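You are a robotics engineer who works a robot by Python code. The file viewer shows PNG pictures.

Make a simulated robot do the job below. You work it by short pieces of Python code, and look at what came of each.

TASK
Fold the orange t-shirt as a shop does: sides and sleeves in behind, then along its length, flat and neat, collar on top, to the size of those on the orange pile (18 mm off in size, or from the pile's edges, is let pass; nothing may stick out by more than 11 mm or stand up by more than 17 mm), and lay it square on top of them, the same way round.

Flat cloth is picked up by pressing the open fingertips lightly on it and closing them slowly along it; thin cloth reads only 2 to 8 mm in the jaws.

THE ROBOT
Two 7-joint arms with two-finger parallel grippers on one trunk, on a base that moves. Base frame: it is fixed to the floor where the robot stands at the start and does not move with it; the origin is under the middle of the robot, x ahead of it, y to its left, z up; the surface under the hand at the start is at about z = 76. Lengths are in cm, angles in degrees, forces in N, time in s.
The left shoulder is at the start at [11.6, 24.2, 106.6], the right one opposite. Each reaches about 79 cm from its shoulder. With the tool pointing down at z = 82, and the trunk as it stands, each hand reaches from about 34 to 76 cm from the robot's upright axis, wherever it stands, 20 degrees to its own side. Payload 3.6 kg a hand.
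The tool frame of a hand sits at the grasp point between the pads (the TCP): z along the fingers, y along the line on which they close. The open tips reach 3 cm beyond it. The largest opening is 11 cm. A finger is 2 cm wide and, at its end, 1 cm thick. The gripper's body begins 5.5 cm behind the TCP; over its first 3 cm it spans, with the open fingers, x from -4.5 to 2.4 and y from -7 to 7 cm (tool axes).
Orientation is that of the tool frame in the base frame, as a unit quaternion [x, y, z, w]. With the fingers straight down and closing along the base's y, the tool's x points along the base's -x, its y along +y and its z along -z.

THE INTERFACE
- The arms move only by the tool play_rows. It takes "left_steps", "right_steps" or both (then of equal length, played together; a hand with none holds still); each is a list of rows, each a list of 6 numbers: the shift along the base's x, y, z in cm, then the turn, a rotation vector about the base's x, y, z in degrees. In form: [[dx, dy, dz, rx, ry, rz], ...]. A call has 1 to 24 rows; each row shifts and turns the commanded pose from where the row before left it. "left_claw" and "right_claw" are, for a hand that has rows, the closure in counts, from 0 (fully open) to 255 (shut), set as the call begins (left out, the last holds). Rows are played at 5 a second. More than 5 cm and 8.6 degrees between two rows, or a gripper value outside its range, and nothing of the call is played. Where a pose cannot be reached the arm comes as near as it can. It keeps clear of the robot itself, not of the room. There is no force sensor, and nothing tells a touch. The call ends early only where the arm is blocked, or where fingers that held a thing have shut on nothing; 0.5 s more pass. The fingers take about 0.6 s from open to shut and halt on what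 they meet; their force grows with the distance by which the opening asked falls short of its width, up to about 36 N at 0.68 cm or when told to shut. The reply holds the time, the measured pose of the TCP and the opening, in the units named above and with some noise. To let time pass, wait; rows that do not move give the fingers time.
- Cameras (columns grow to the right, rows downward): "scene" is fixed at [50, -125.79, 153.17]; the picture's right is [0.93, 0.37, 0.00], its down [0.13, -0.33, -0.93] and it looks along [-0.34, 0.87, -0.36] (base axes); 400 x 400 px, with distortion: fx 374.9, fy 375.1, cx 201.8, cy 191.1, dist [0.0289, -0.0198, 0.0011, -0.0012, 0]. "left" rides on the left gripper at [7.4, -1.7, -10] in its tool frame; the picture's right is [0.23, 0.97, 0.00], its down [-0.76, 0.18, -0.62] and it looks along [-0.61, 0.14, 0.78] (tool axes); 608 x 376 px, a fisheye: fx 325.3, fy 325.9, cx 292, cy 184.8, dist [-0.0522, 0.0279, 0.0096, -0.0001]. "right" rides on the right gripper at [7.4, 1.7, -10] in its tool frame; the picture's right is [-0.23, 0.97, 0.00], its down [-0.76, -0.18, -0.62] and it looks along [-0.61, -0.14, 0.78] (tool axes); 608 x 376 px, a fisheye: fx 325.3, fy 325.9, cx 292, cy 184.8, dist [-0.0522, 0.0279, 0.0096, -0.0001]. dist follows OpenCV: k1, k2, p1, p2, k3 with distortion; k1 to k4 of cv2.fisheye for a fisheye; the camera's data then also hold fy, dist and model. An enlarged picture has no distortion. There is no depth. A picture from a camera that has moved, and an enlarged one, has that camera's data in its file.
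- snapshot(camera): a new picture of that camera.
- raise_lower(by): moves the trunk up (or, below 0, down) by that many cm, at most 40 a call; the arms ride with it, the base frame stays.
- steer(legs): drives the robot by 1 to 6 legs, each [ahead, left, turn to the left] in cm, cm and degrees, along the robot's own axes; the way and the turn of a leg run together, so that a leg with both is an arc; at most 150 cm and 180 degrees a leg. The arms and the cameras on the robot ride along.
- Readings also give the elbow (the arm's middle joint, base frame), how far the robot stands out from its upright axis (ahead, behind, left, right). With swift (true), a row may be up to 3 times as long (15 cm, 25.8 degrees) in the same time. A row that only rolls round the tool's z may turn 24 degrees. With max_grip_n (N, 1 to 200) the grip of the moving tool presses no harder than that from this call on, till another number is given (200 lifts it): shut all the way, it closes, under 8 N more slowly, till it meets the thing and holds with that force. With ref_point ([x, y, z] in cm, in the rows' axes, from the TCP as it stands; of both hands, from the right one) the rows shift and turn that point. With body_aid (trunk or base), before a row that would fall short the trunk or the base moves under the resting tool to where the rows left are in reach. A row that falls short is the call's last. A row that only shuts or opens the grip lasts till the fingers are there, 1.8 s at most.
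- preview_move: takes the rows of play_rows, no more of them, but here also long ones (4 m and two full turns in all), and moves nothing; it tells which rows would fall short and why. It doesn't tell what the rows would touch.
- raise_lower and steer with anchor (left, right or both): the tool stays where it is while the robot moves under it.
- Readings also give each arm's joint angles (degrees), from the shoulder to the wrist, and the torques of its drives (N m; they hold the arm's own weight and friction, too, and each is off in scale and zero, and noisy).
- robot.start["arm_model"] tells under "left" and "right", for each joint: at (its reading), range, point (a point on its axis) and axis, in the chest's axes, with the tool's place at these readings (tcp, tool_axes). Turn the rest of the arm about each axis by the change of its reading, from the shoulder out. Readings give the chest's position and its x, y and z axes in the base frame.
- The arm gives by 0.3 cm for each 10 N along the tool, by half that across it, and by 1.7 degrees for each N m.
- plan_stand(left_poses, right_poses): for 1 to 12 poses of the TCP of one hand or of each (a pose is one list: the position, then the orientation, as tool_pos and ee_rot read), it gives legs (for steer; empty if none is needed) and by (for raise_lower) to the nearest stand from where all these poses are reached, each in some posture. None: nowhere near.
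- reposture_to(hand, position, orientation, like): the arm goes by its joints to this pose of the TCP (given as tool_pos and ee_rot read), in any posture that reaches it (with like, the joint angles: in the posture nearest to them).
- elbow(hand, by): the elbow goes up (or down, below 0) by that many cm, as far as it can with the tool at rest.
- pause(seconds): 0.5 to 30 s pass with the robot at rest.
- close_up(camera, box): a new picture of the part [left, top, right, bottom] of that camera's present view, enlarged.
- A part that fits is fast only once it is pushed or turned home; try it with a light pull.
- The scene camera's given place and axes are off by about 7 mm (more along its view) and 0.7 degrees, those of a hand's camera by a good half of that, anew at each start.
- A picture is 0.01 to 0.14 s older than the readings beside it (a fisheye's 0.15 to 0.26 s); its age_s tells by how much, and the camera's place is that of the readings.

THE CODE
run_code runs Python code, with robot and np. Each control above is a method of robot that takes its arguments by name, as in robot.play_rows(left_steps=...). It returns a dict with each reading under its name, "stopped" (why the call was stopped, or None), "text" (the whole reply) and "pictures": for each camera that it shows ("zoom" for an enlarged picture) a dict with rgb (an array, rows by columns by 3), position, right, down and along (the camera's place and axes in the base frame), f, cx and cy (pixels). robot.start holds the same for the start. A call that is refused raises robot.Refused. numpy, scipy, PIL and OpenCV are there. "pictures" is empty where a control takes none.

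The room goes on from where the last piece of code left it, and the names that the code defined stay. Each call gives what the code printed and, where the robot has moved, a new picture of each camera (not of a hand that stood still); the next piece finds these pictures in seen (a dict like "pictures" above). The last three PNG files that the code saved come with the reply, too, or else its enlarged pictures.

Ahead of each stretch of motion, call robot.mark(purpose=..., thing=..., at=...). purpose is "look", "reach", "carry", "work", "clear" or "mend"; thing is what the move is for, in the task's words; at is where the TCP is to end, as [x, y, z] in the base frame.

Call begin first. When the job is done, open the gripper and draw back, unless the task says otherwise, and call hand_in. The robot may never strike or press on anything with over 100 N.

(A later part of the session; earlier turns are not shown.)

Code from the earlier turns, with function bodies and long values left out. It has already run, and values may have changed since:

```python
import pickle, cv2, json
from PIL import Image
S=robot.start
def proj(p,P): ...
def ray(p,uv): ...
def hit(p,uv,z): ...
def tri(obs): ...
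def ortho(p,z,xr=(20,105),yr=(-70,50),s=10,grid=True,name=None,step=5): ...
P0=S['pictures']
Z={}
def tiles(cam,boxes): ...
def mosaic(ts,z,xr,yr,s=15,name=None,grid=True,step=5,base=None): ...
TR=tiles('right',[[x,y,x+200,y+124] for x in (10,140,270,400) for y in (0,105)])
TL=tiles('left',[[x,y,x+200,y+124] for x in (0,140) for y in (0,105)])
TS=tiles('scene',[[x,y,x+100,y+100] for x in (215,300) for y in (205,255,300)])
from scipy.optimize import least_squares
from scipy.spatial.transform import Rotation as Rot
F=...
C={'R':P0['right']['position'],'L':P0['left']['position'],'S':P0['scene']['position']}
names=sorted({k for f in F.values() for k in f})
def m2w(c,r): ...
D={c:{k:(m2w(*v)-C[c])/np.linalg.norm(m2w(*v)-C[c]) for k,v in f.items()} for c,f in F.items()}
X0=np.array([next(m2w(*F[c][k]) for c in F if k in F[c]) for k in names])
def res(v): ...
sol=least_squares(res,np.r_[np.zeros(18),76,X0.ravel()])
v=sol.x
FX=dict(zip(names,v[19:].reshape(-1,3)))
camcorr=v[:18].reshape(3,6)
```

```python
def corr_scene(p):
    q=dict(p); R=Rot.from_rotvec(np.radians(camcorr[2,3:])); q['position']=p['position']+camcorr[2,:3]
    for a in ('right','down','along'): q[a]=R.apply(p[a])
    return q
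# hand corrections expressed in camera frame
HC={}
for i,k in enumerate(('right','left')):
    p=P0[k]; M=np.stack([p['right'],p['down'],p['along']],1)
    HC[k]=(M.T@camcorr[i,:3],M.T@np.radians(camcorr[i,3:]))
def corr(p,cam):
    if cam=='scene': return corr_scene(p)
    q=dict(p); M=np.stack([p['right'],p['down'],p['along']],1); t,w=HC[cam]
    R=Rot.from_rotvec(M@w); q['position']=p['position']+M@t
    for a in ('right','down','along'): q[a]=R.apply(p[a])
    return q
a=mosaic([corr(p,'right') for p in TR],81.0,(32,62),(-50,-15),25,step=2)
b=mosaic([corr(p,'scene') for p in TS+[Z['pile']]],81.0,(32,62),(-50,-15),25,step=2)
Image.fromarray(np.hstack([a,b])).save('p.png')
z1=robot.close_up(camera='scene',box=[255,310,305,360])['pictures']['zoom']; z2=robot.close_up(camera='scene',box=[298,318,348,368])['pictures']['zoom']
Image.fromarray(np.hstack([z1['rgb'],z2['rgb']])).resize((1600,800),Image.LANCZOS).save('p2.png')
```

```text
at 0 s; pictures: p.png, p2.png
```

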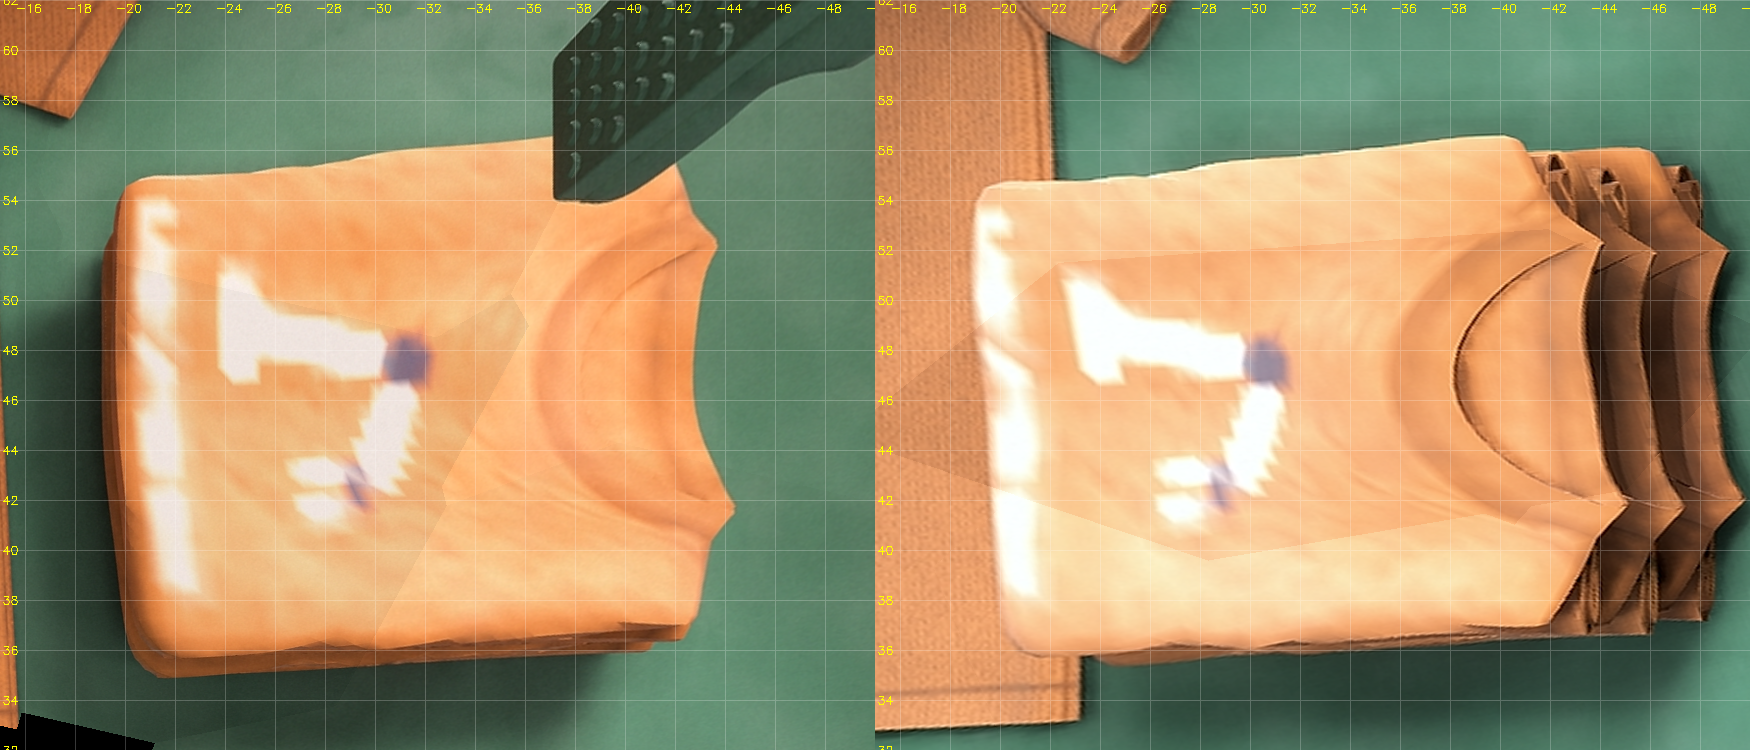

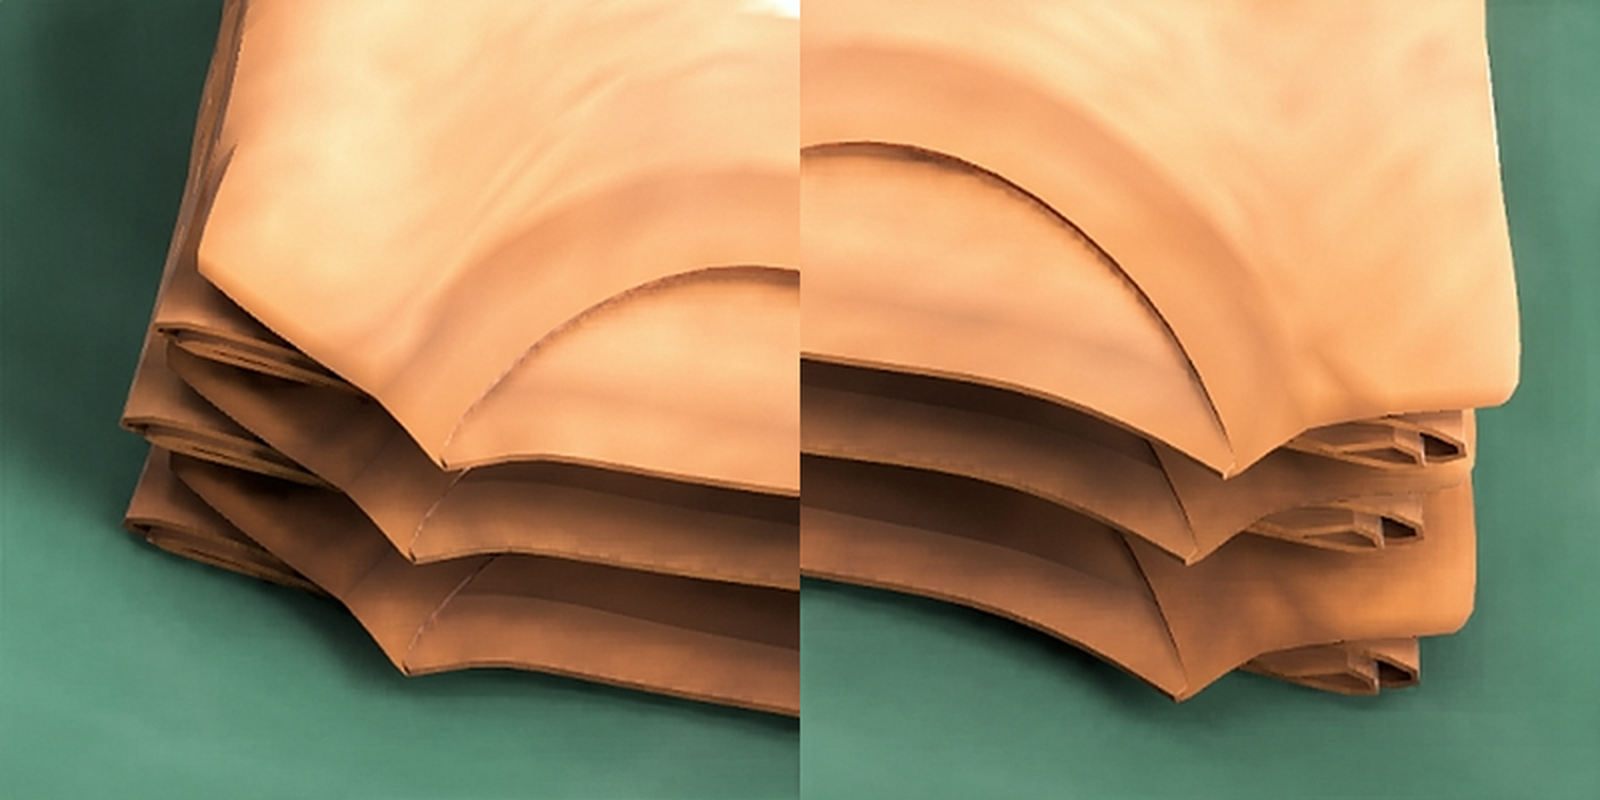

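```python
RD=Rot.from_quat([0,1,0,0])
def ori(yaw,pitch=0,roll=0):
    # pitch>0: fingers point toward +x(of yawed frame); roll>0: fingers point toward +y
    return Rot.from_euler('z',yaw,degrees=True)*Rot.from_euler('y',-pitch,degrees=True)*Rot.from_euler('x',roll,degrees=True)*RD
def pose(p,R): return [float(a) for a in p]+[float(a) for a in R.as_quat()]
H=(FX['hM']+FX['hP'])[:2]/2; Cc=(FX['cM']+FX['cP'])[:2]/2
eu=(Cc-H)/np.linalg.norm(Cc-H); ev=np.array([-eu[1],eu[0]]); print(np.degrees(np.arctan2(eu[1],eu[0])))
for k in names:
    if k[0] not in 'pt': print(k,((FX[k][:2]-H)@eu).round(2),((FX[k][:2]-H)@ev).round(2))
gs=H+46.3*eu-9.9*ev; gh=H+1.9*eu-9.9*ev; print(gs,gh)
for pl,pr in ((0,0),(15,0),(25,0)):
    r=robot.plan_stand(left_poses=[pose([*gs,78.7],ori(3.3,pl)),pose([*gs,86],ori(3.3,pl))],right_poses=[pose([*gh,78.7],ori(3.3,pr)),pose([*gh,86],ori(3.3,pr))])
    print(pl,r['text'] if isinstance(r,dict) else r)
z=robot.close_up(camera='scene',box=[130,180,330,400])['pictures']['zoom']; Image.fromarray(z['rgb']).resize((900,900),Image.LANCZOS).save('b.png'); ZB=z
```

```text
3.3300687643114784
L 25.82 8.12
Mlow 27.75 -22.09
Mtip 37.56 -28.42
Mua 29.25 -18.52
Plow 28.1 22.43
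Ptip 38.12 28.68
Pua 29.58 18.79
blue 36.57 1.46
cM 50.4 -5.9
cP 50.55 5.9
hM -0.2 -18.21
hP 0.2 18.21
lLL 29.33 5.34
lLR 29.38 1.2
[77.97705472 -5.05314891] [33.65202547 -7.63225379]
0 legs: [[7.5, 7.5, 0.0], [0.0, 0.0, -60.0]]
by: 10.0
15 legs: [[7.5, 7.5, 0.0], [0.0, 0.0, -60.0]]
by: 10.0
25 legs: [[0.0, -7.5, 0.0], [0.0, 0.0, -30.0]]
by: 0.0
at 0 s; pictures: scene, b.png
```

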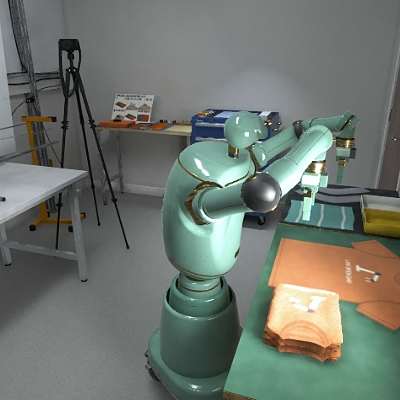

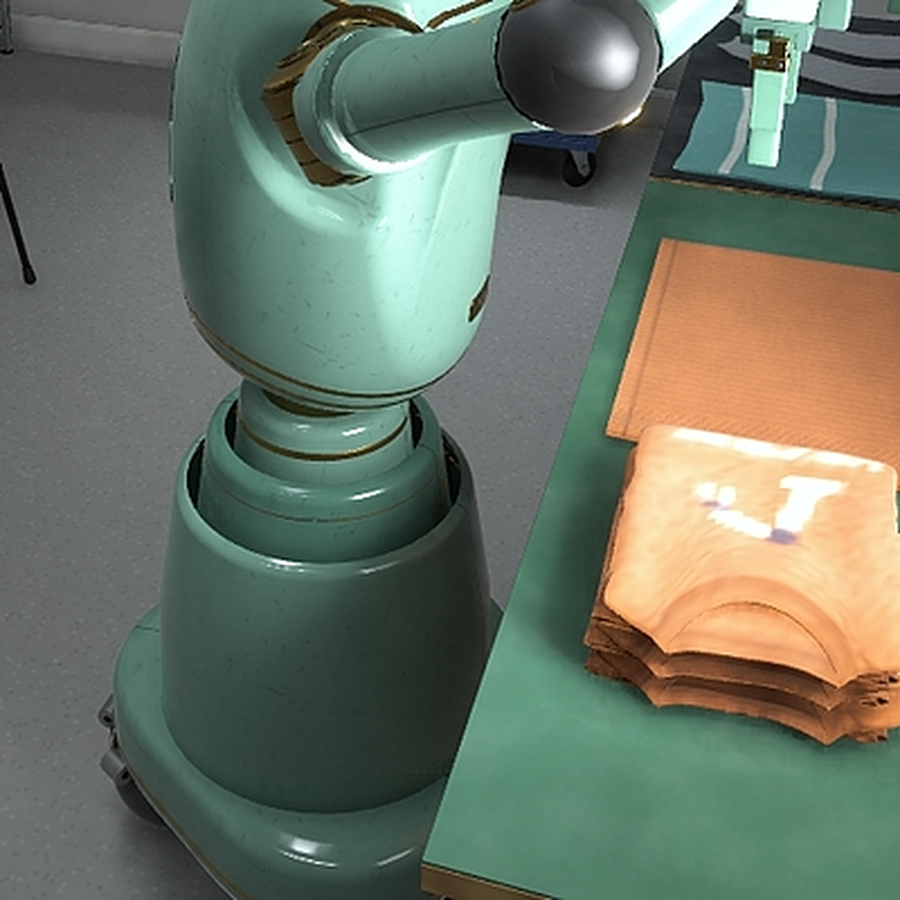

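```python
def hity(p,uv,y):
    d=ray(p,uv); t=(y-p['position'][1])/d[:,1]; return p['position']+d*t[:,None]
q=corr(ZB,'scene'); k=q['rgb'].shape[0]/900
print(hity(q,np.array([[497,220],[490,300],[465,370],[475,500],[172,150],[185,290]])*k,0).round(1))
ST=dict(S)
def cur(h,st=None):
    st=st or ST
    return np.array(st[h+'_tool_pos'],float),Rot.from_quat(st[h+'_ee_rot'])
def rows_between(seq):
    out=[]
    for (p0,R0),(p1,R1) in zip(seq[:-1],seq[1:]):
        out.append([float(a) for a in np.r_[np.array(p1)-np.array(p0),np.degrees((R1*R0.inv()).as_rotvec())]])
    return out
def tobase(B,p,R):
    # world pose, robot standing at B -> equivalent pose for the robot where it stands now
    b0=ST['robot x, y, heading']; Rz=Rot.from_euler('z',b0[2]-B[2],degrees=True)
    return Rz.apply(np.array(p,float)-[B[0],B[1],0])+[b0[0],b0[1],0],Rz*R
def prev(L,Rr):
    kw={}
    if L: kw['left_steps']=rows_between([cur('left')]+L)
    if Rr: kw['right_steps']=rows_between([cur('right')]+Rr)
    return robot.preview_move(**kw)
for B in [(4,10,-45),(4,5,-45),(4,0,-40),(3,10,-55),(4,15,-50),(2,0,-45)]:
    L=[tobase(B,[*gs,z],ori(3.3)) for z in (90,78.5,90)]; Rr=[tobase(B,[*gh,z],ori(3.3)) for z in (90,78.5,90)]
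    r=prev(L,Rr); print(B,r['text'][:700],'\n')
```

```text
[[ 17.8   0.   85.5]
 [ 17.5   0.   76.9]
 [ 15.3   0.   68.5]
 [ 16.8   0.   53.5]
 [-16.1  -0.   86.9]
 [-15.2   0.   71. ]]
(4, 10, -45) every row is in reach 

(4, 5, -45) right hand would fall short: row 1, 2, 3 (row 1: the arm would meet the robot's body; short by 3.7 cm and 5.0 degrees; the last pose is in reach with the trunk moved by 5.0 cm; with body_aid the robot looks for a place from which the rows are in reach) 

(4, 0, -40) right hand would fall short: row 1, 2, 3 (row 1: the arm would meet the robot's body; short by 9.1 cm and 10.0 degrees; the last pose is in reach with the trunk moved by 15.0 cm; with body_aid the robot looks for a place from which the rows are in reach) 

(3, 10, -55) every row is in reach 

(4, 15, -50) every row is in reach 

(2, 0, -45) right hand would fall short: row 1, 2, 3 (row 1: the arm would meet the robot's body; short by 6.5 cm and 7.0 degrees; the last pose is in reach with the trunk moved by 5.0 cm; with body_aid the robot looks for a place from which the rows are in reach)
at 0 s; pictures: scene
```

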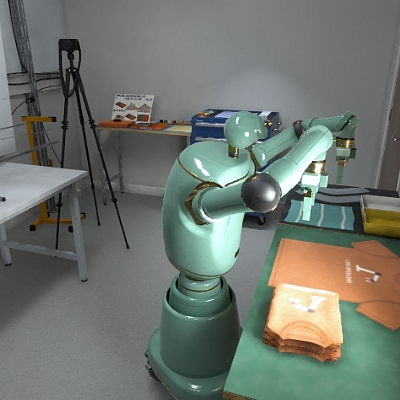

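```python
B1=(3,10,-52); B2=(0,7,3)
hl=np.linalg.norm(gs-gh)/2; print(hl)
def line(c,psi,z,tilt,half=None):
    half=half or hl
    e=np.array([np.cos(np.radians(psi)),np.sin(np.radians(psi))]); R=ori(psi,0,-tilt)
    return (np.r_[np.array(c)+half*e,z],R),(np.r_[np.array(c)-half*e,z],R)
c0=(gs+gh)/2
def tryseq(seq):
    L=[];Rr=[]
    for B,c,psi,z,t in seq:
        l,r=line(c,psi,z,t); L.append(tobase(B,*l)); Rr.append(tobase(B,*r))
    print(prev(L,Rr)['text'][:900],'\n')
mix=lambda a,b,t: tuple(np.array(a)*(1-t)+np.array(b)*t)
pre=[(B1,c0,3.3,90,0),(B1,c0,3.3,78.5,0),(B1,c0+[0,2],3.3,90,0),(B1,(56,2),20,104,15)]
for cA,psA,zA,tA in [((56,6),42,116,35),((57,4),45,116,40),((55,3),40,116,40)]:
    seq=pre+[(mix(B1,B2,t),cA,psA,zA,tA) for t in (0,.33,.66,1)]+[(B2,(66,9),70,117,45),(B2,(75,10),93,116,50),(B2,(56,9),93,98,40),(B2,(44,8.5),93,87,35),(B2,(35,8),93,80,30)]
    tryseq(seq)
```

```text
22.2
left hand would fall short: row 11, 12, 13 (row 11: joint 3, 7 at its end (1 is at the shoulder); short by 10.6 cm and 3.0 degrees; the last pose is in reach with the trunk moved by 10.0 cm; with body_aid the robot looks for a place from which the rows are in reach)
right hand would fall short: row 4, 5, 6, 7, 8, 9, 10, 11, 12, 13 (row 4: joint 7 at its end (1 is at the shoulder); short by 2.2 cm and 5.0 degrees; the last pose is in reach with the trunk moved by 10.0 cm; with body_aid the robot looks for a place from which the rows are in reach) 

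left hand would fall short: row 11, 12, 13 (row 11: joint 3, 7 at its end (1 is at the shoulder); short by 10.5 cm and 3.0 degrees; the last pose is in reach with the trunk moved by 10.0 cm; with body_aid the robot looks for a place from which the rows are in reach)
right hand would fall short: row 4, 5, 6, 7, 8, 9, 10, 11, 12, 13 (row 4: joint 7 at its end (1 is at the shoulder); short by 2.2 cm and 5.0 degrees; the last pose is in reach with the trunk moved by 10.0 cm; with body_aid the robot looks for a place from which the rows are in reach) 

left hand would fall short: row 11, 12, 13 (row 11: joint 3, 7 at its end (1 is at the shoulder); short by 10.5 cm and 3.0 degrees; the last pose is in reach with the trunk moved by 10.0 cm; with body_aid the robot looks for a place from which the rows are in reach)
right hand would fall short: row 4, 5, 6, 7, 8, 9, 10, 11, 12, 13 (row 4: joint 7 at its end (1 is at the shoulder); short by 2.2 cm and 5.0 degrees; the last pose is in reach with the trunk moved by 10.0 cm; with body_aid the robot looks for a place from which the rows are in reach)
at 0 s; pictures: scene
```

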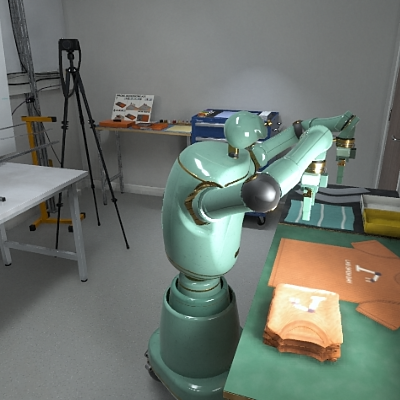

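```python
AM=S['arm_model']
def fkc(h,q):
    m=AM[h]; R=np.eye(3); t=np.zeros(3); pts=[];axs=[]
    for i in range(7):
        p=R@np.array(m['point'][i])+t; a=R@np.array(m['axis'][i]); a/=np.linalg.norm(a); pts.append(p); axs.append(a)
        Ri=Rot.from_rotvec(a*np.radians(q[i]-m['at'][i])).as_matrix(); R=Ri@R; t=Ri@(t-p)+p
    return R@np.array(m['tcp'])+t, R@np.array(m['tool_axes']).T, np.array(pts),np.array(axs)
def fk(h,q,st=None):
    st=st or ST
    A=np.array(st['chest axes']).T; c=np.array(st['chest position']); p,R,pts,axs=fkc(h,q)
    return A@p+c,A@R,pts@A.T+c,axs@A.T
def jac(h,q,st=None):
    p,R,pts,axs=fk(h,q,st); return np.vstack([np.cross(axs,p-pts).T,axs.T])
def ik(h,p,R,q0,wide=False,dz=0):
    rg=np.array(AM[h]['range'],float); 
    if wide: rg[6]=[-400,400]
    q0=np.clip(np.array(q0,float),rg[:,0]+.5,rg[:,1]-.5); p=np.array(p)-[0,0,dz]
    mid=rg.mean(1); hw=(rg[:,1]-rg[:,0])/2
    def f(q):
        pp,RR,pts,_=fk(h,q)
        return np.r_[(pp-p)*3,np.degrees(Rot.from_matrix(RR@R.as_matrix().T).as_rotvec()),(q-q0)*.004,((q-mid)/hw)**5*.5]
    s=least_squares(f,q0,bounds=(rg[:,0],rg[:,1])); pp,RR,pts,_=fk(h,s.x)
    return s.x,np.linalg.norm(s.fun[:3])/3,np.linalg.norm(s.fun[3:6]),pts[3]
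for h in ('left','right'): print(fk(h,S[h+'_joint angles'])[0],S[h+'_tool_pos'])
def showseq(seq,dz=0):
    for k,h in enumerate(('left','right')):
        q=ST[h+'_joint angles']
        for B,c,psi,z,t in seq:
            p,R=tobase(B,*line(c,psi,z,t)[k]); q,ep,er,el=ik(h,p,R,q,True,dz); print(h[0],p.round(0),q.round(0),round(ep,1),round(er,1),el.round(0))
showseq(seq)
```

```text
[ 49.92772275  26.67879977 106.76865163] [49.97, 26.67, 106.77]
[ 42.4542756  -15.97890734 109.18014895] [42.49, -15.96, 109.17]
l [58. 50. 90.] [ 111.   62.  -94.   68.  129. -112.   98.] 0.0 0.0 [ 29.  50. 108.]
l [58. 50. 78.] [ 94.  60. -88.  65. 117. -95.  89.] 0.0 0.0 [ 29.  50. 103.]
l [56. 51. 90.] [ 106.   65.  -86.   71.  127. -116.  100.] 0.0 0.0 [ 27.  51. 107.]
l [ 46.  58. 104.] [ 122.   87.  -77.   84.  142. -133.  120.] 0.0 0.0 [ 16.  55. 108.]
l [ 37.  59. 116.] [ 112.  103.  -45.   98.  142. -125.  134.] 0.0 0.0 [  6.  55. 108.]
l [ 53.  46. 116.] [ 114.   74.  -52.   92.  132. -118.  133.] 0.0 0.0 [ 22.  54. 110.]
l [ 66.  28. 116.] [ 114.   44.  -55.   75.  123. -111.  124.] 0.0 0.0 [ 35.  44. 112.]
l [ 72.   7. 116.] [ 120.    6.  -53.   35.  114. -104.  100.] 0.0 0.0 [ 42.  25. 116.]
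l [ 75.  19. 117.] [117.  23. -56.  55. 100. -99. 126.] 0.0 0.0 [ 41.  34. 114.]
l [ 75.  22. 116.] [115.  26. -62.  66.  85. -99. 155.] 0.0 0.0 [ 40.  35. 113.]
l [56. 21. 98.] [ 106.   53.  -78.  125.   92. -105.  194.] 0.0 0.0 [ 33.  48. 107.]
l [44. 22. 87.] [  88.   59.  -80.  144.   85. -111.  209.] 1.5 3.3 [ 29.  49. 101.]
l [35. 21. 80.] [  59.   53.  -70.  144.   82. -126.  215.] 4.9 10.3 [27. 47. 92.]
r [33. 13. 90.] [ 116.  -13.  -93.  100. -112.  100. -154.] 0.0 0.0 [ 41. -14. 112.]
r [33. 13. 78.] [ 100.  -14. -103.   97. -126.   95. -152.] 0.0 0.0 [ 41. -14. 103.]
r [31. 15. 90.] [ 115.  -16.  -91.   99. -113.  102. -153.] 0.0 0.0 [ 40. -13. 111.]
r [ 32.  16. 104.] [ 144.  -20.  -85.   88. -103.  112. -181.] 0.0 0.0 [ 34. -11. 124.]
r [ 38.  15. 116.] [ 155.  -13.  -81.   87. -121.  118. -210.] 0.0 0.0 [ 31. -14. 129.]
r [ 41.   3. 116.] [ 154.    2.  -86.  100. -124.  129. -204.] 0.0 0.0 [ 32. -22. 130.]
r [ 41.  -8. 116.] [ 158.   17.  -91.  113. -124.  139. -200.] 0.0 0.0 [ 30. -31. 131.]
r [ 37. -20. 116.] [ 167.   34.  -99.  125. -125.  151. -200.] 0.0 0.0 [ 25. -39. 131.]
r [ 57. -22. 117.] [ 150.   38. -101.  104. -136.  115. -226.] 0.0 0.0 [ 31. -41. 125.]
r [ 75. -23. 116.] [ 133.   30.  -96.   66. -124.   78. -253.] 0.0 0.0 [ 37. -37. 119.]
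r [ 56. -23.  98.] [ 130.   56. -106.  125. -140.   86. -220.] 0.0 0.0 [ 30. -48. 114.]
r [ 44. -23.  87.] [ 124.   60. -120.  144. -154.   87. -203.] 1.4 3.3 [ 29. -50. 111.]
r [ 35. -23.  80.] [ 118.   52. -134.  144. -159.   82. -190.] 5.0 10.3 [ 32. -47. 109.]
at 0 s; pictures: none, as the robot has not moved
```

```python
FL=Rot.from_euler('z',180,degrees=True)
def line(c,psi,z,tilt,half=None):
    half=half or hl
    e=np.array([np.cos(np.radians(psi)),np.sin(np.radians(psi))]); R=ori(psi,0,-tilt)*FL
    return (np.r_[np.array(c)+half*e,z],R),(np.r_[np.array(c)-half*e,z],R)
B2=(-8,7,3)
pre=[(B1,c0,3.3,90,0),(B1,c0,3.3,78.5,0),(B1,c0+[0,2],3.3,90,0),(B1,(54,2),22,104,12)]
for cA,psA,zA,tA in [((51,5),45,116,30),((52,4),48,116,30),((52,3),45,116,25)]:
    seq=pre+[(mix(B1,B2,t),cA,psA,zA,tA) for t in (0,.33,.66,1)]+[(B2,(63,8),72,117,45),(B2,(73,10),93,115,55),(B2,(56,9),93,98,40),(B2,(44,8.5),93,87,35),(B2,(35,8),93,79.5,28)]
    tryseq(seq)
showseq(seq)
```

```text
left hand would fall short: row 8, 9 (row 8: the arm is stretched; short by 5.3 cm and 4.0 degrees; another posture of the arm reaches the last pose; with body_aid the robot looks for a place from which the rows are in reach) 

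left hand would fall short: row 8, 9 (row 8: the arm is stretched; short by 5.0 cm and 4.0 degrees; another posture of the arm reaches the last pose; with body_aid the robot looks for a place from which the rows are in reach) 

left hand would fall short: row 8, 9, 10, 11 (row 8: joint 2 at its end (1 is at the shoulder); short by 21.3 cm and 17.0 degrees; another posture of the arm reaches the last pose; with body_aid the robot looks for a place from which the rows are in reach) 

l [58. 50. 90.] [ 101.   61.  -77.   68.  125. -120.  -78.] 0.0 0.0 [ 29.  50. 106.]
l [58. 50. 78.] [  86.   59.  -75.   65.  113. -101.  -88.] 0.0 0.0 [ 29.  50. 101.]
l [56. 51. 90.] [ 101.   65.  -78.   71.  126. -119.  -78.] 0.0 0.0 [ 28.  51. 106.]
l [ 44.  57. 104.] [ 116.   89.  -70.   90.  147. -139.  -50.] 0.0 0.0 [ 15.  55. 108.]
l [ 33.  56. 116.] [  73.  118.  -22.  100.  155. -122.  -43.] 0.0 0.0 [  2.  52. 116.]
l [ 51.  46. 116.] [   7.  119.   30.   87.  150. -101.  -58.] 0.0 0.0 [ 17.  51. 122.]
l [ 66.  30. 116.] [ -40.  143.   79.   57.  145. -107.  -63.] 0.0 0.0 [ 34.  41. 121.]
l [ 76.   8. 116.] [-52. 147.  90.  73. 124. -70. -75.] 8.6 22.5 [ 37.  39. 117.]
l [ 79.  18. 117.] [-52. 147.  90.  65. 108. -65. -58.] 3.8 9.4 [ 37.  39. 117.]
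l [ 81.  21. 115.] [-56. 147.  90.  69.  82. -63. -30.] 3.2 7.5 [ 38.  39. 115.]
l [64. 21. 98.] [-47. 137.  65. 106.  90. -72.   1.] 0.0 0.0 [ 34.  44. 117.]
l [52. 21. 87.] [-47. 133.  49. 132.  72. -72.  27.] 0.0 0.0 [ 33.  46. 115.]
l [43. 21. 79.] [-53. 135.  39. 143.  60. -76.  45.] 0.0 0.0 [ 34.  45. 113.]
r [33. 13. 90.] [ 109.  -13.  -88.  100. -123.  111.   22.] 0.0 0.0 [ 41. -14. 108.]
r [33. 13. 78.] [  98.  -14. -101.   97. -129.   98.   27.] 0.0 0.0 [ 41. -14. 102.]
r [31. 15. 90.] [ 114.  -16.  -91.   99. -115.  103.   27.] 0.0 0.0 [ 40. -13. 111.]
r [ 32.  14. 104.] [ 141.  -16.  -83.   94. -102.  111.   -0.] 0.0 0.0 [ 35. -13. 124.]
r [ 38.  12. 116.] [ 151.   -8.  -80.   85. -111.  118.  -40.] 0.0 0.0 [ 33. -17. 128.]
r [ 43.   3. 116.] [ 149.    6.  -84.   94. -115.  126.  -34.] 0.0 0.0 [ 34. -24. 128.]
r [ 45.  -9. 116.] [ 152.   22.  -90.  103. -117.  132.  -30.] 0.0 0.0 [ 33. -33. 128.]
r [ 43. -22. 116.] [ 159.   40.  -99.  112. -122.  143.  -32.] 0.0 0.0 [ 28. -42. 127.]
r [ 63. -23. 117.] [ 146.   36. -103.   92. -135.  107.  -51.] 0.0 0.0 [ 33. -40. 124.]
r [ 81. -23. 115.] [ 128.   22.  -96.   47. -120.   66.  -77.] 0.0 0.0 [ 40. -33. 118.]
r [ 64. -23.  98.] [ 126.   48. -106.  106. -134.   77.  -47.] 0.0 0.0 [ 33. -46. 114.]
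r [ 52. -23.  87.] [ 119.   58. -114.  132. -152.   81.  -29.] 0.0 0.0 [ 30. -49. 110.]
r [ 43. -23.  79.] [ 121.   56. -134.  143. -164.   79.  -11.] 0.0 0.1 [ 31. -49. 110.]
at 0 s; pictures: scene
```

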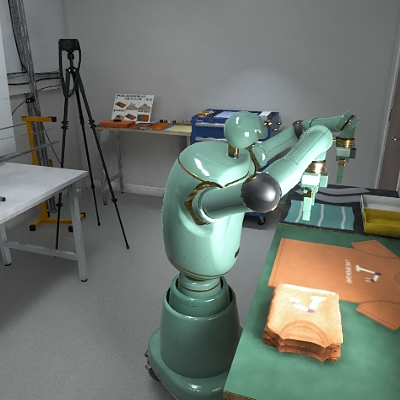

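```python
def r2w(B,c): return Rot.from_euler('z',B[2],degrees=True).apply([c[0],c[1],0])[:2]+B[:2]
B2=(-8,3,0)
for cr,pr in [((48,27),78),((50,24),80)]:
    cw=r2w(np.array(B1),cr); print(cw,r2w(np.array(B2),cr))
    seq=[(B1,c0,3.3,90,0),(B1,c0,3.3,78.5,0),(B1,c0+[0,1],3.3,90,0),(B1,(c0+cw)/2+[0,1],14,104,10),(B1,cw,pr-52,119,25),(B2,r2w(np.array(B2),cr),pr,119,25),(B2,(60,16),88,118,42),(B2,(73,10),93,115,55),(B2,(56,9),93,98,40),(B2,(44,8.5),93,87,35),(B2,(35,8),93,79.5,28)]
    tryseq(seq)
showseq(seq)
```

```text
[ 53.82804116 -11.20165634] [40. 30.]
left hand would fall short: row 11 (row 11: joint 4 at its end (1 is at the shoulder); short by 1.5 cm and 1.0 degrees; the last pose is in reach with the trunk moved by 5.0 cm; with body_aid the robot looks for a place from which the rows are in reach) 

[ 52.69533185 -14.62466227] [42. 27.]
left hand would fall short: row 11 (row 11: joint 4 at its end (1 is at the shoulder); short by 1.5 cm and 1.0 degrees; the last pose is in reach with the trunk moved by 5.0 cm; with body_aid the robot looks for a place from which the rows are in reach) 

l [58. 50. 90.] [ 101.   61.  -77.   68.  125. -120.  -78.] 0.0 0.0 [ 29.  50. 106.]
l [58. 50. 78.] [  86.   59.  -75.   65.  113. -101.  -88.] 0.0 0.0 [ 29.  50. 101.]
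l [57. 51. 90.] [ 101.   63.  -78.   70.  126. -119.  -78.] 0.0 0.0 [ 28.  51. 106.]
l [ 56.  49. 104.] [ 124.   66.  -86.   75.  141. -129.  -58.] 0.0 0.0 [ 26.  52. 112.]
l [ 54.  46. 119.] [ 144.   64.  -86.   76.  147. -135.  -34.] 0.0 0.0 [ 24.  51. 117.]
l [ 54.  46. 119.] [ 144.   64.  -86.   76.  147. -135.  -34.] 0.0 0.0 [ 24.  51. 117.]
l [ 69.  35. 118.] [ 129.   46.  -78.   70.  110. -101.  -37.] 0.0 0.0 [ 33.  45. 116.]
l [ 80.  29. 115.] [121.  30. -79.  54.  85. -75. -40.] 0.0 0.0 [ 39.  37. 115.]
l [63. 28. 98.] [112.  57. -87. 109.  89. -89.  -5.] 0.0 0.0 [ 31.  49. 109.]
l [51. 28. 87.] [ 98.  69. -91. 134.  75. -90.  11.] 0.0 0.0 [ 25.  52. 105.]
l [42. 27. 80.] [ 81.  73. -91. 144.  65. -91.  18.] 0.4 0.6 [ 22.  53. 102.]
r [33. 13. 90.] [ 109.  -13.  -88.  100. -123.  111.   22.] 0.0 0.0 [ 41. -14. 108.]
r [33. 13. 78.] [  98.  -14. -101.   97. -129.   98.   27.] 0.0 0.0 [ 41. -14. 102.]
r [32. 14. 90.] [ 114.  -15.  -91.   99. -114.  103.   26.] 0.0 0.0 [ 41. -13. 111.]
r [ 38.   8. 104.] [ 137.   -4.  -86.   97. -105.  114.   -2.] 0.0 0.0 [ 38. -19. 123.]
r [ 46.   2. 119.] [ 152.    5.  -87.   84. -114.  125.  -45.] 0.0 0.0 [ 33. -24. 129.]
r [ 46.   2. 119.] [ 151.    5.  -86.   84. -116.  127.  -46.] 0.0 0.0 [ 34. -24. 129.]
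r [ 67.  -9. 118.] [ 140.   16.  -96.   71. -125.   97.  -63.] 0.0 0.0 [ 37. -30. 124.]
r [ 82. -15. 115.] [ 127.    9.  -95.   35. -118.   65.  -79.] 0.0 0.0 [ 41. -26. 117.]
r [ 65. -16.  98.] [ 127.   37. -107.  102. -133.   76.  -42.] 0.0 0.0 [ 37. -40. 115.]
r [ 53. -16.  87.] [ 122.   43. -117.  128. -150.   80.  -20.] 0.0 0.0 [ 36. -44. 112.]
r [ 44. -17.  80.] [ 115.   43. -125.  139. -162.   84.   -9.] 0.0 0.0 [ 36. -44. 109.]
at 0 s; pictures: scene
```

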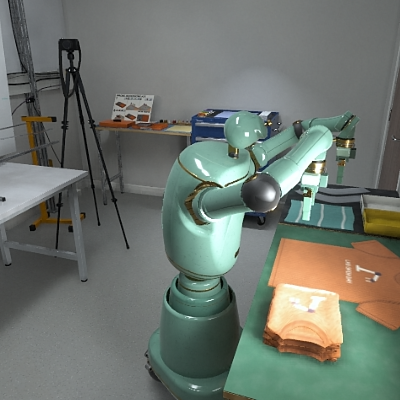

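```python
from scipy.spatial.transform import Slerp
from scipy.interpolate import PchipInterpolator
CMD={h:cur(h) for h in ('left','right')}
LOG=[]
def upd(r,sync=False):
    global ST
    ST={k:v for k,v in r.items() if k!='pictures'}; LOG.append(ST)
    if r.get('stopped'): print('STOPPED',r['stopped'])
    if sync or r.get('stopped'):
        for h in CMD: CMD[h]=cur(h)
    return r
def brief():
    for h in ('left','right'):
        p,R=cur(h); print(h,p,'err',(p-CMD[h][0]).round(2),round(np.degrees((R*CMD[h][1].inv()).magnitude()),1),'w',ST[h+'_gripper_width'],ST[h+'_joint angles'])
    print('t',ST['time'],ST['robot x, y, heading'],ST['chest position'])
def leg_to(B):
    b=ST['robot x, y, heading']; th=np.radians(B[2]-b[2]); d=np.array([B[0]-b[0],B[1]-b[1],0])
    d=Rot.from_euler('z',-np.radians(b[2])-th/2).apply(d)/np.sinc(th/2/np.pi)
    return [float(d[0]),float(d[1]),float(np.degrees(th))]
def mkpath(ways,vmax=4.0,wmax=7.5,ease=True,n=None):
    # ways: {hand:[(p,R),...]} equal length; smooth, synchronised
    hs=list(ways); seqs={h:[CMD[h]]+[(np.array(p,float),R) for p,R in ways[h]] for h in hs}; m=len(seqs[hs[0]])
    seg=[max(max(np.linalg.norm(seqs[h][i+1][0]-seqs[h][i][0])/vmax,np.degrees((seqs[h][i+1][1]*seqs[h][i][1].inv()).magnitude())/wmax) for h in hs)+1e-3 for i in range(m-1)]
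    T=np.r_[0,np.cumsum(seg)]; N=n or max(1,int(np.ceil(T[-1]+(1 if ease and T[-1]>2 else 0))))
    while True:
        w=np.ones(N)
        if ease and N>=4: w[0]=w[-1]=.5
        t=np.r_[0,np.cumsum(w)]/w.sum()*T[-1]; t[-1]=T[-1]; out={};ok=True
        for h in hs:
            P=PchipInterpolator(T,np.array([s[0] for s in seqs[h]]))(t); Rs=Slerp(T,Rot.concatenate([s[1] for s in seqs[h]]))(t)
            out[h]=[(P[i],Rs[i]) for i in range(N+1)]; r=np.array(rows_between(out[h]))
            if np.linalg.norm(r[:,:3],axis=1).max()>4.95 or np.linalg.norm(r[:,3:],axis=1).max()>8.5: ok=False
        if ok: return out
        N+=1
def play(path,claw=None,**kw):
    hs=list(path); N=len(path[hs[0]])-1; k=int(np.ceil(N/24)); cuts=np.linspace(0,N,k+1).round().astype(int)
    for a,b in zip(cuts[:-1],cuts[1:]):
        args=dict(kw)
        for h in hs:
            args[h+'_steps']=rows_between(path[h][a:b+1])
            if claw and h in claw: args[h+'_claw']=int(claw[h])
        r=robot.play_rows(**args)
        for h in hs: CMD[h]=path[h][b]
        upd(r)
        if r.get('stopped'): break
    return r
def go(claw=None,vmax=4.0,wmax=7.5,n=None,kw={},**ways):
    return play(mkpath(ways,vmax,wmax,n=n),claw,**kw)
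def chk(vmax=4.0,**ways):
    path=mkpath(ways,vmax); N=len(next(iter(path.values())))-1; idx=np.unique(np.linspace(0,N,min(N,24)+1).round().astype(int))
    print(N,'rows:',robot.preview_move(**{h+'_steps':rows_between([path[h][i] for i in idx]) for h in path})['text'][:600])
def cw_(w): return int(round(255*(1-w/11.02)))
robot.mark(purpose='reach',thing='orange t-shirt',at=[float(gs[0]),float(gs[1]),78.7])
lg=leg_to(B1); print(lg)
r=upd(robot.steer(legs=[lg]),True); brief()
```

```text
[-1.737821722200306, 10.66671188754675, -52.2]
left [ 54.86 -12.66 106.77] err [0. 0. 0.] 0.0 w 11.02 [136.3, 51.1, -95.2, 100.6, 160.8, -131.9, 100.0]
right [ 16.77 -33.31 109.16] err [0. 0. 0.] 0.0 w 11.02 [138.1, 40.9, -86.9, 111.8, -102.9, 127.8, -150.1]
t 2.9 [3.05, 10.01, -51.7] [9.02, 2.31, 107.11]
at 3 s; pictures: scene, right, left
```

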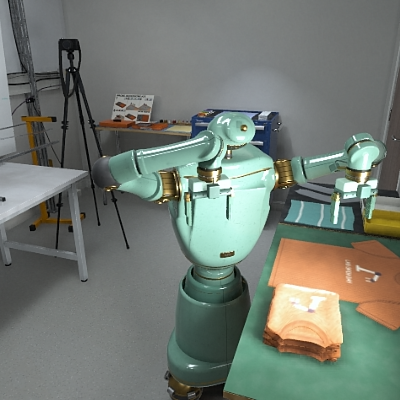

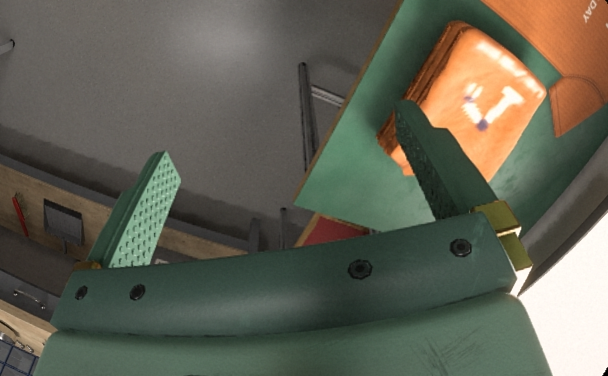

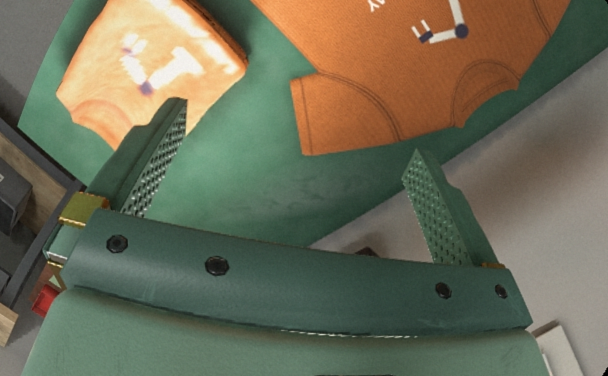

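```python
TL1=tiles('left',[[x,y,x+150,y+110] for x in (40,160,280,400) for y in (0,80)])
TR1=tiles('right',[[x,y,x+130,y+110] for x in (280,370,470) for y in (0,100)])
print(TL1[0]['position'],TR1[0]['position'])
mosaic([corr(p,'left') for p in TL1],76,(22,90),(-64,40),15,name='mL.png')
mosaic([corr(p,'right') for p in TR1],76,(22,90),(-64,40),15,name='mR.png')
a=mosaic([corr(p,'left') for p in TL1],81.0,(32,62),(-50,-15),25,step=2)
b=mosaic([corr(p,'right') for p in TR1],81.0,(32,62),(-50,-15),25,step=2)
Image.fromarray(np.hstack([a,b])).save('p.png')
```

```text
[ 48.93  -8.04 116.82] [ 13.54 -26.6  119.29]
at 3 s; pictures: mL.png, mR.png, p.png
```

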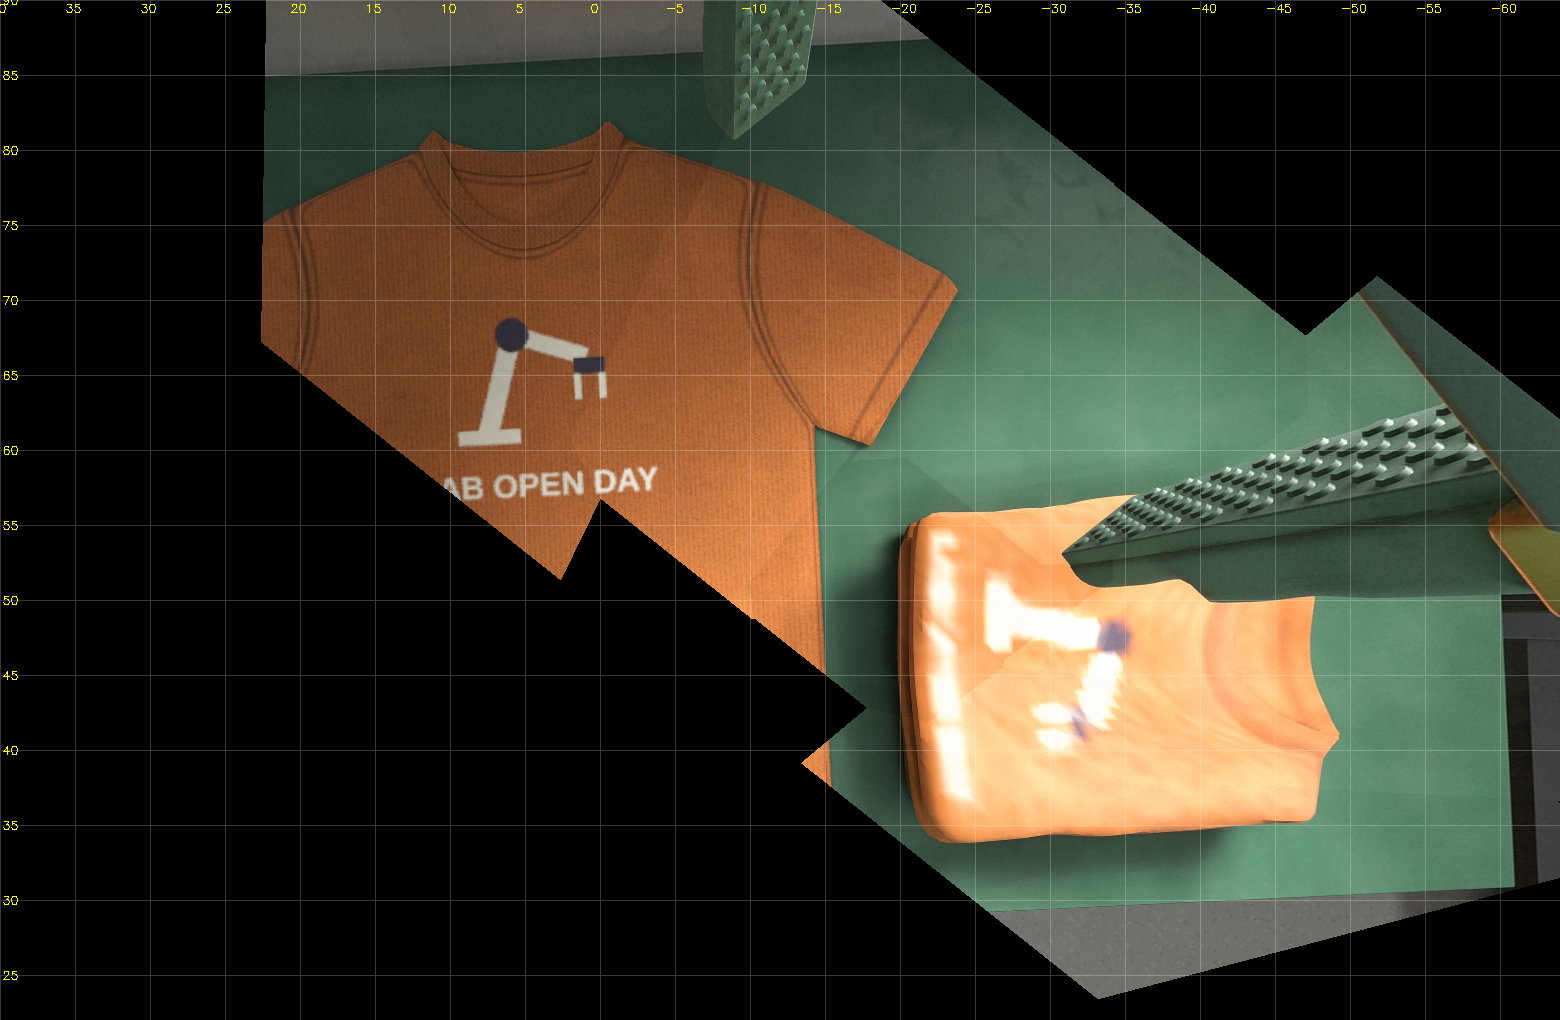

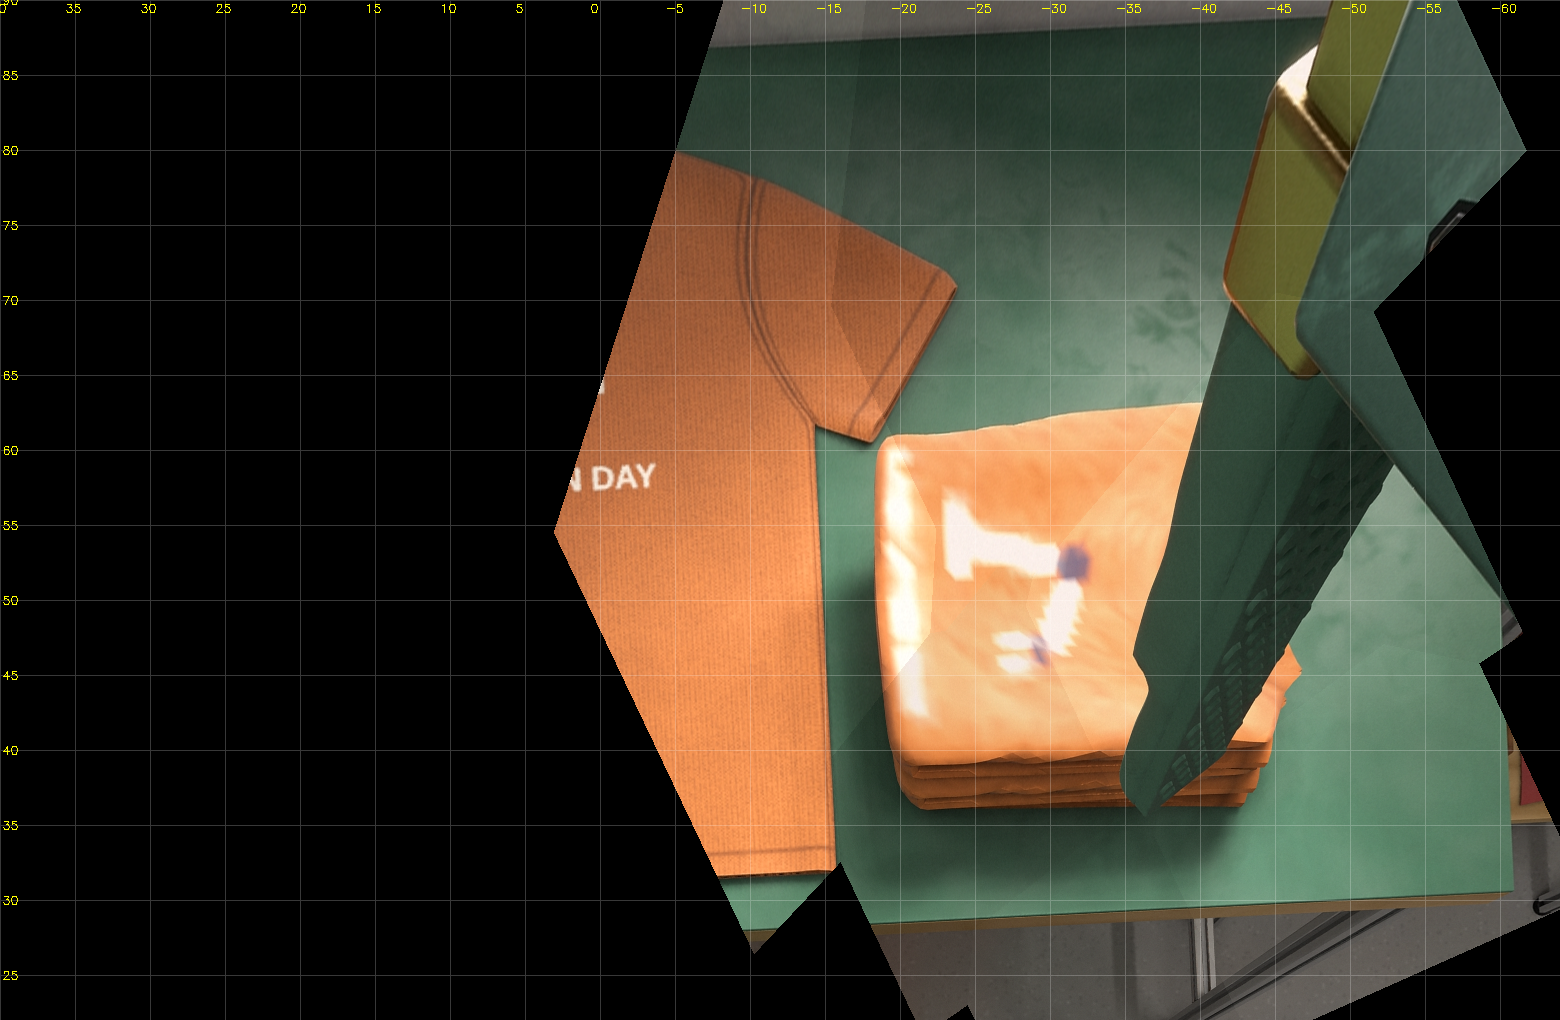

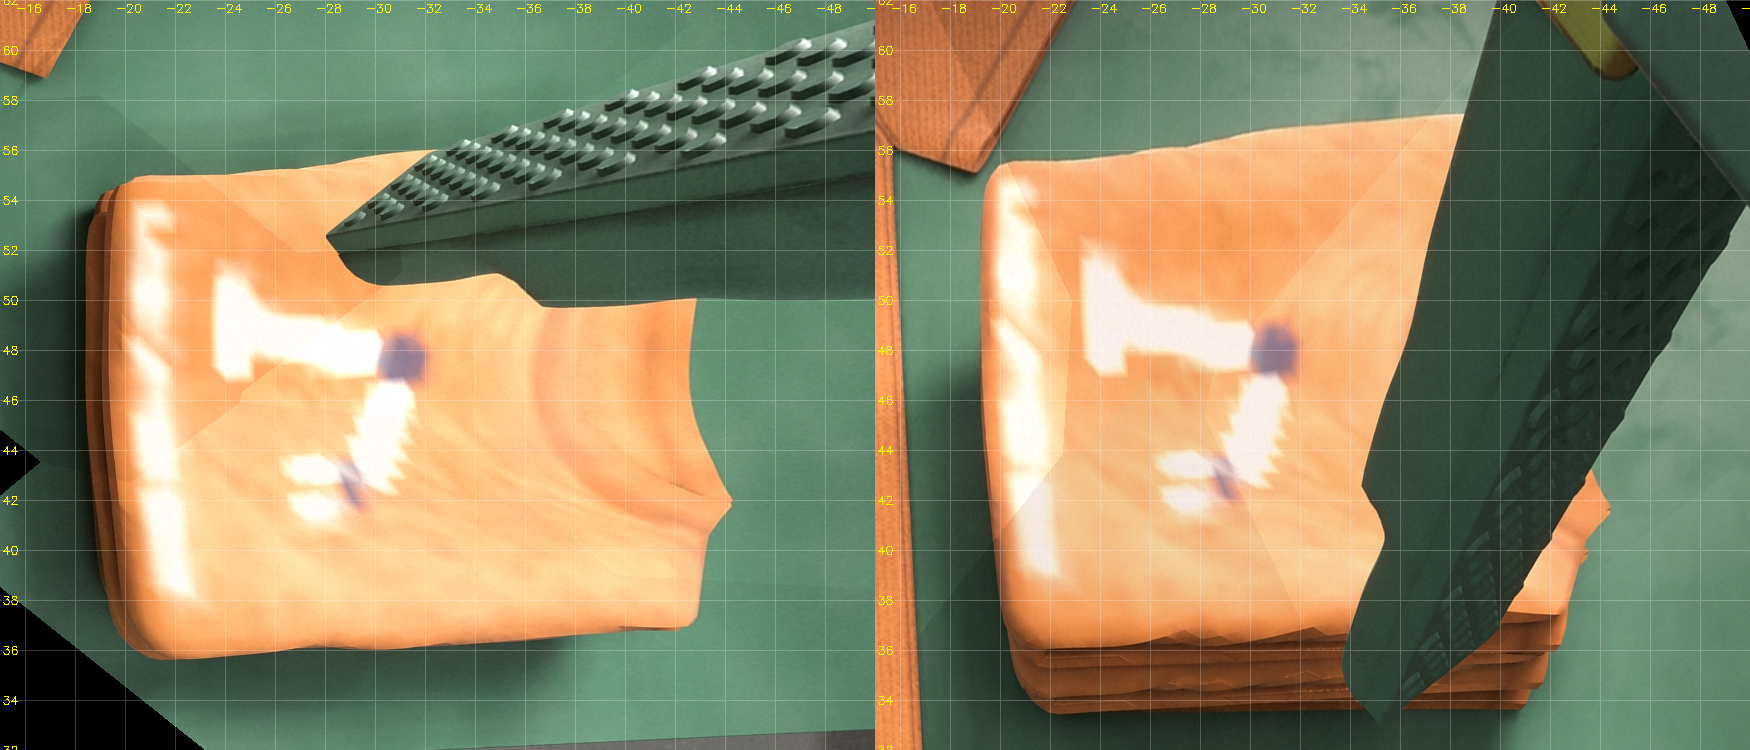

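```python
gs=H+46.3*eu-9.9*ev+[0.05,0.15]; gh=H+2.0*eu-9.9*ev+[0,0.15]
hl=np.linalg.norm(gs-gh)/2; c0=(gs+gh)/2
RG=ori(3.3)*FL
ways=dict(left=[([72,-6.5,93],ori(-150)),([*gs,81.5],RG)],right=[([31,-12,94],ori(-150)),([*gh,81.5],RG)])
chk(**ways)
```

```text
18 rows: every row is in reach
at 3 s; pictures: scene
```

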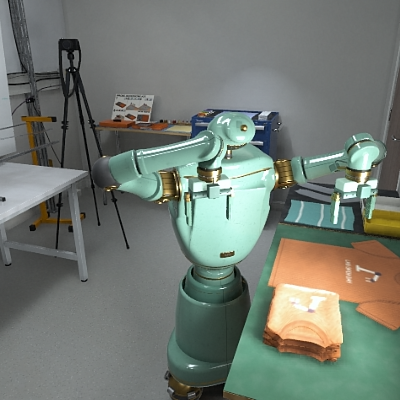

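```python
robot.mark(purpose='reach',thing='orange t-shirt',at=[float(gs[0]),float(gs[1]),78.7])
r=go(claw=dict(left=cw_(5),right=cw_(5)),**ways); brief()
print(ST['left_joint torques'],ST['right_joint torques'])
```

```text
left [77.9  -4.87 81.61] err [-0.13  0.03  0.11] 2.1 w 5.0 [73.8, 56.4, -48.2, 69.1, 106.8, -117.7, -80.2]
right [33.64 -7.38 81.45] err [-0.11  0.1  -0.05] 0.2 w 5.0 [93.6, -12.8, -92.9, 98.9, -138.2, 112.0, 20.2]
t 7.0 [3.04, 10.01, -51.7] [8.91, 2.34, 107.13]
[10.8, 4.89, 4.97, -0.11, -0.05, -0.11, -0.08] [11.79, -2.14, 7.5, 0.56, -0.34, 0.2, -0.02]
at 7 s; pictures: scene, right, left
```

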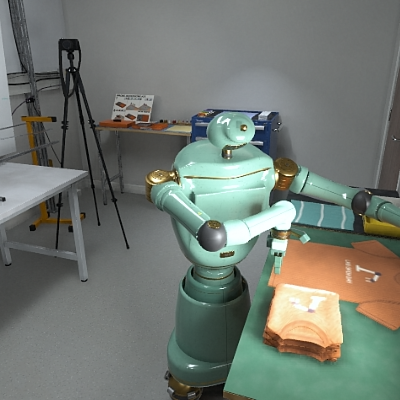

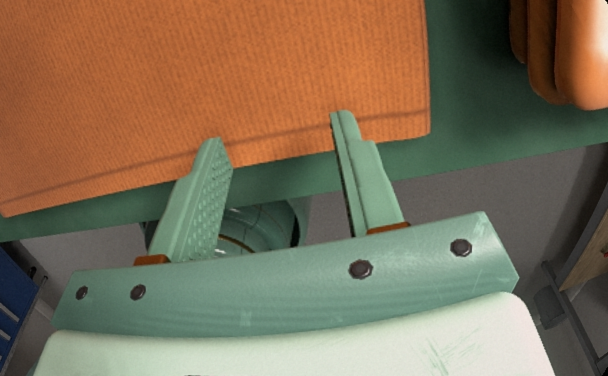

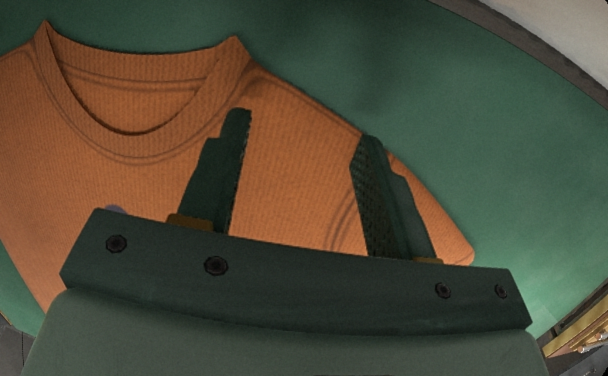

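```python
def snap(c):
    r=robot.snapshot(camera=c); return corr(r['pictures'][c],c),r
def ctiles(cam,boxes): return [corr(p,cam) for p in tiles(cam,boxes)]
def markp(im,xr,yr,s,pts,col=(0,255,255)):
    for p in pts: cv2.drawMarker(im,(int((yr[1]-p[1])*s),int((xr[1]-p[0])*s)),col,cv2.MARKER_CROSS,12,1)
pl,r=snap('left'); upd(r) if 'left_tool_pos' in r else None; brief()
pr,_=snap('right')
a=ortho(pl,76,(60,90),(-27,15),25,step=2); markp(a,(60,90),(-27,15),25,[FX['cM'],FX['cP'],FX['Mtip'],gs+2.5*ev,gs-2.5*ev]); Image.fromarray(a).save('a.png')
a=ortho(pr,76,(24,46),(-27,24),25,step=2); markp(a,(24,46),(-27,24),25,[FX['hM'],FX['hP'],gh+2.5*ev,gh-2.5*ev]); Image.fromarray(a).save('b.png')
z1=robot.close_up(camera='right',box=[170,60,400,220])['pictures']['zoom']; Image.fromarray(z1['rgb']).save('c.png')
```

```text
left [77.9  -4.87 81.61] err [-0.13  0.03  0.11] 2.1 w 5.0 [73.8, 56.4, -48.2, 69.1, 106.8, -117.7, -80.2]
right [33.64 -7.38 81.45] err [-0.11  0.1  -0.05] 0.2 w 5.0 [93.6, -12.8, -92.9, 98.9, -138.2, 112.0, 20.2]
t 7.0 [3.04, 10.01, -51.7] [8.91, 2.34, 107.13]
at 7 s; pictures: a.png, b.png, c.png
```

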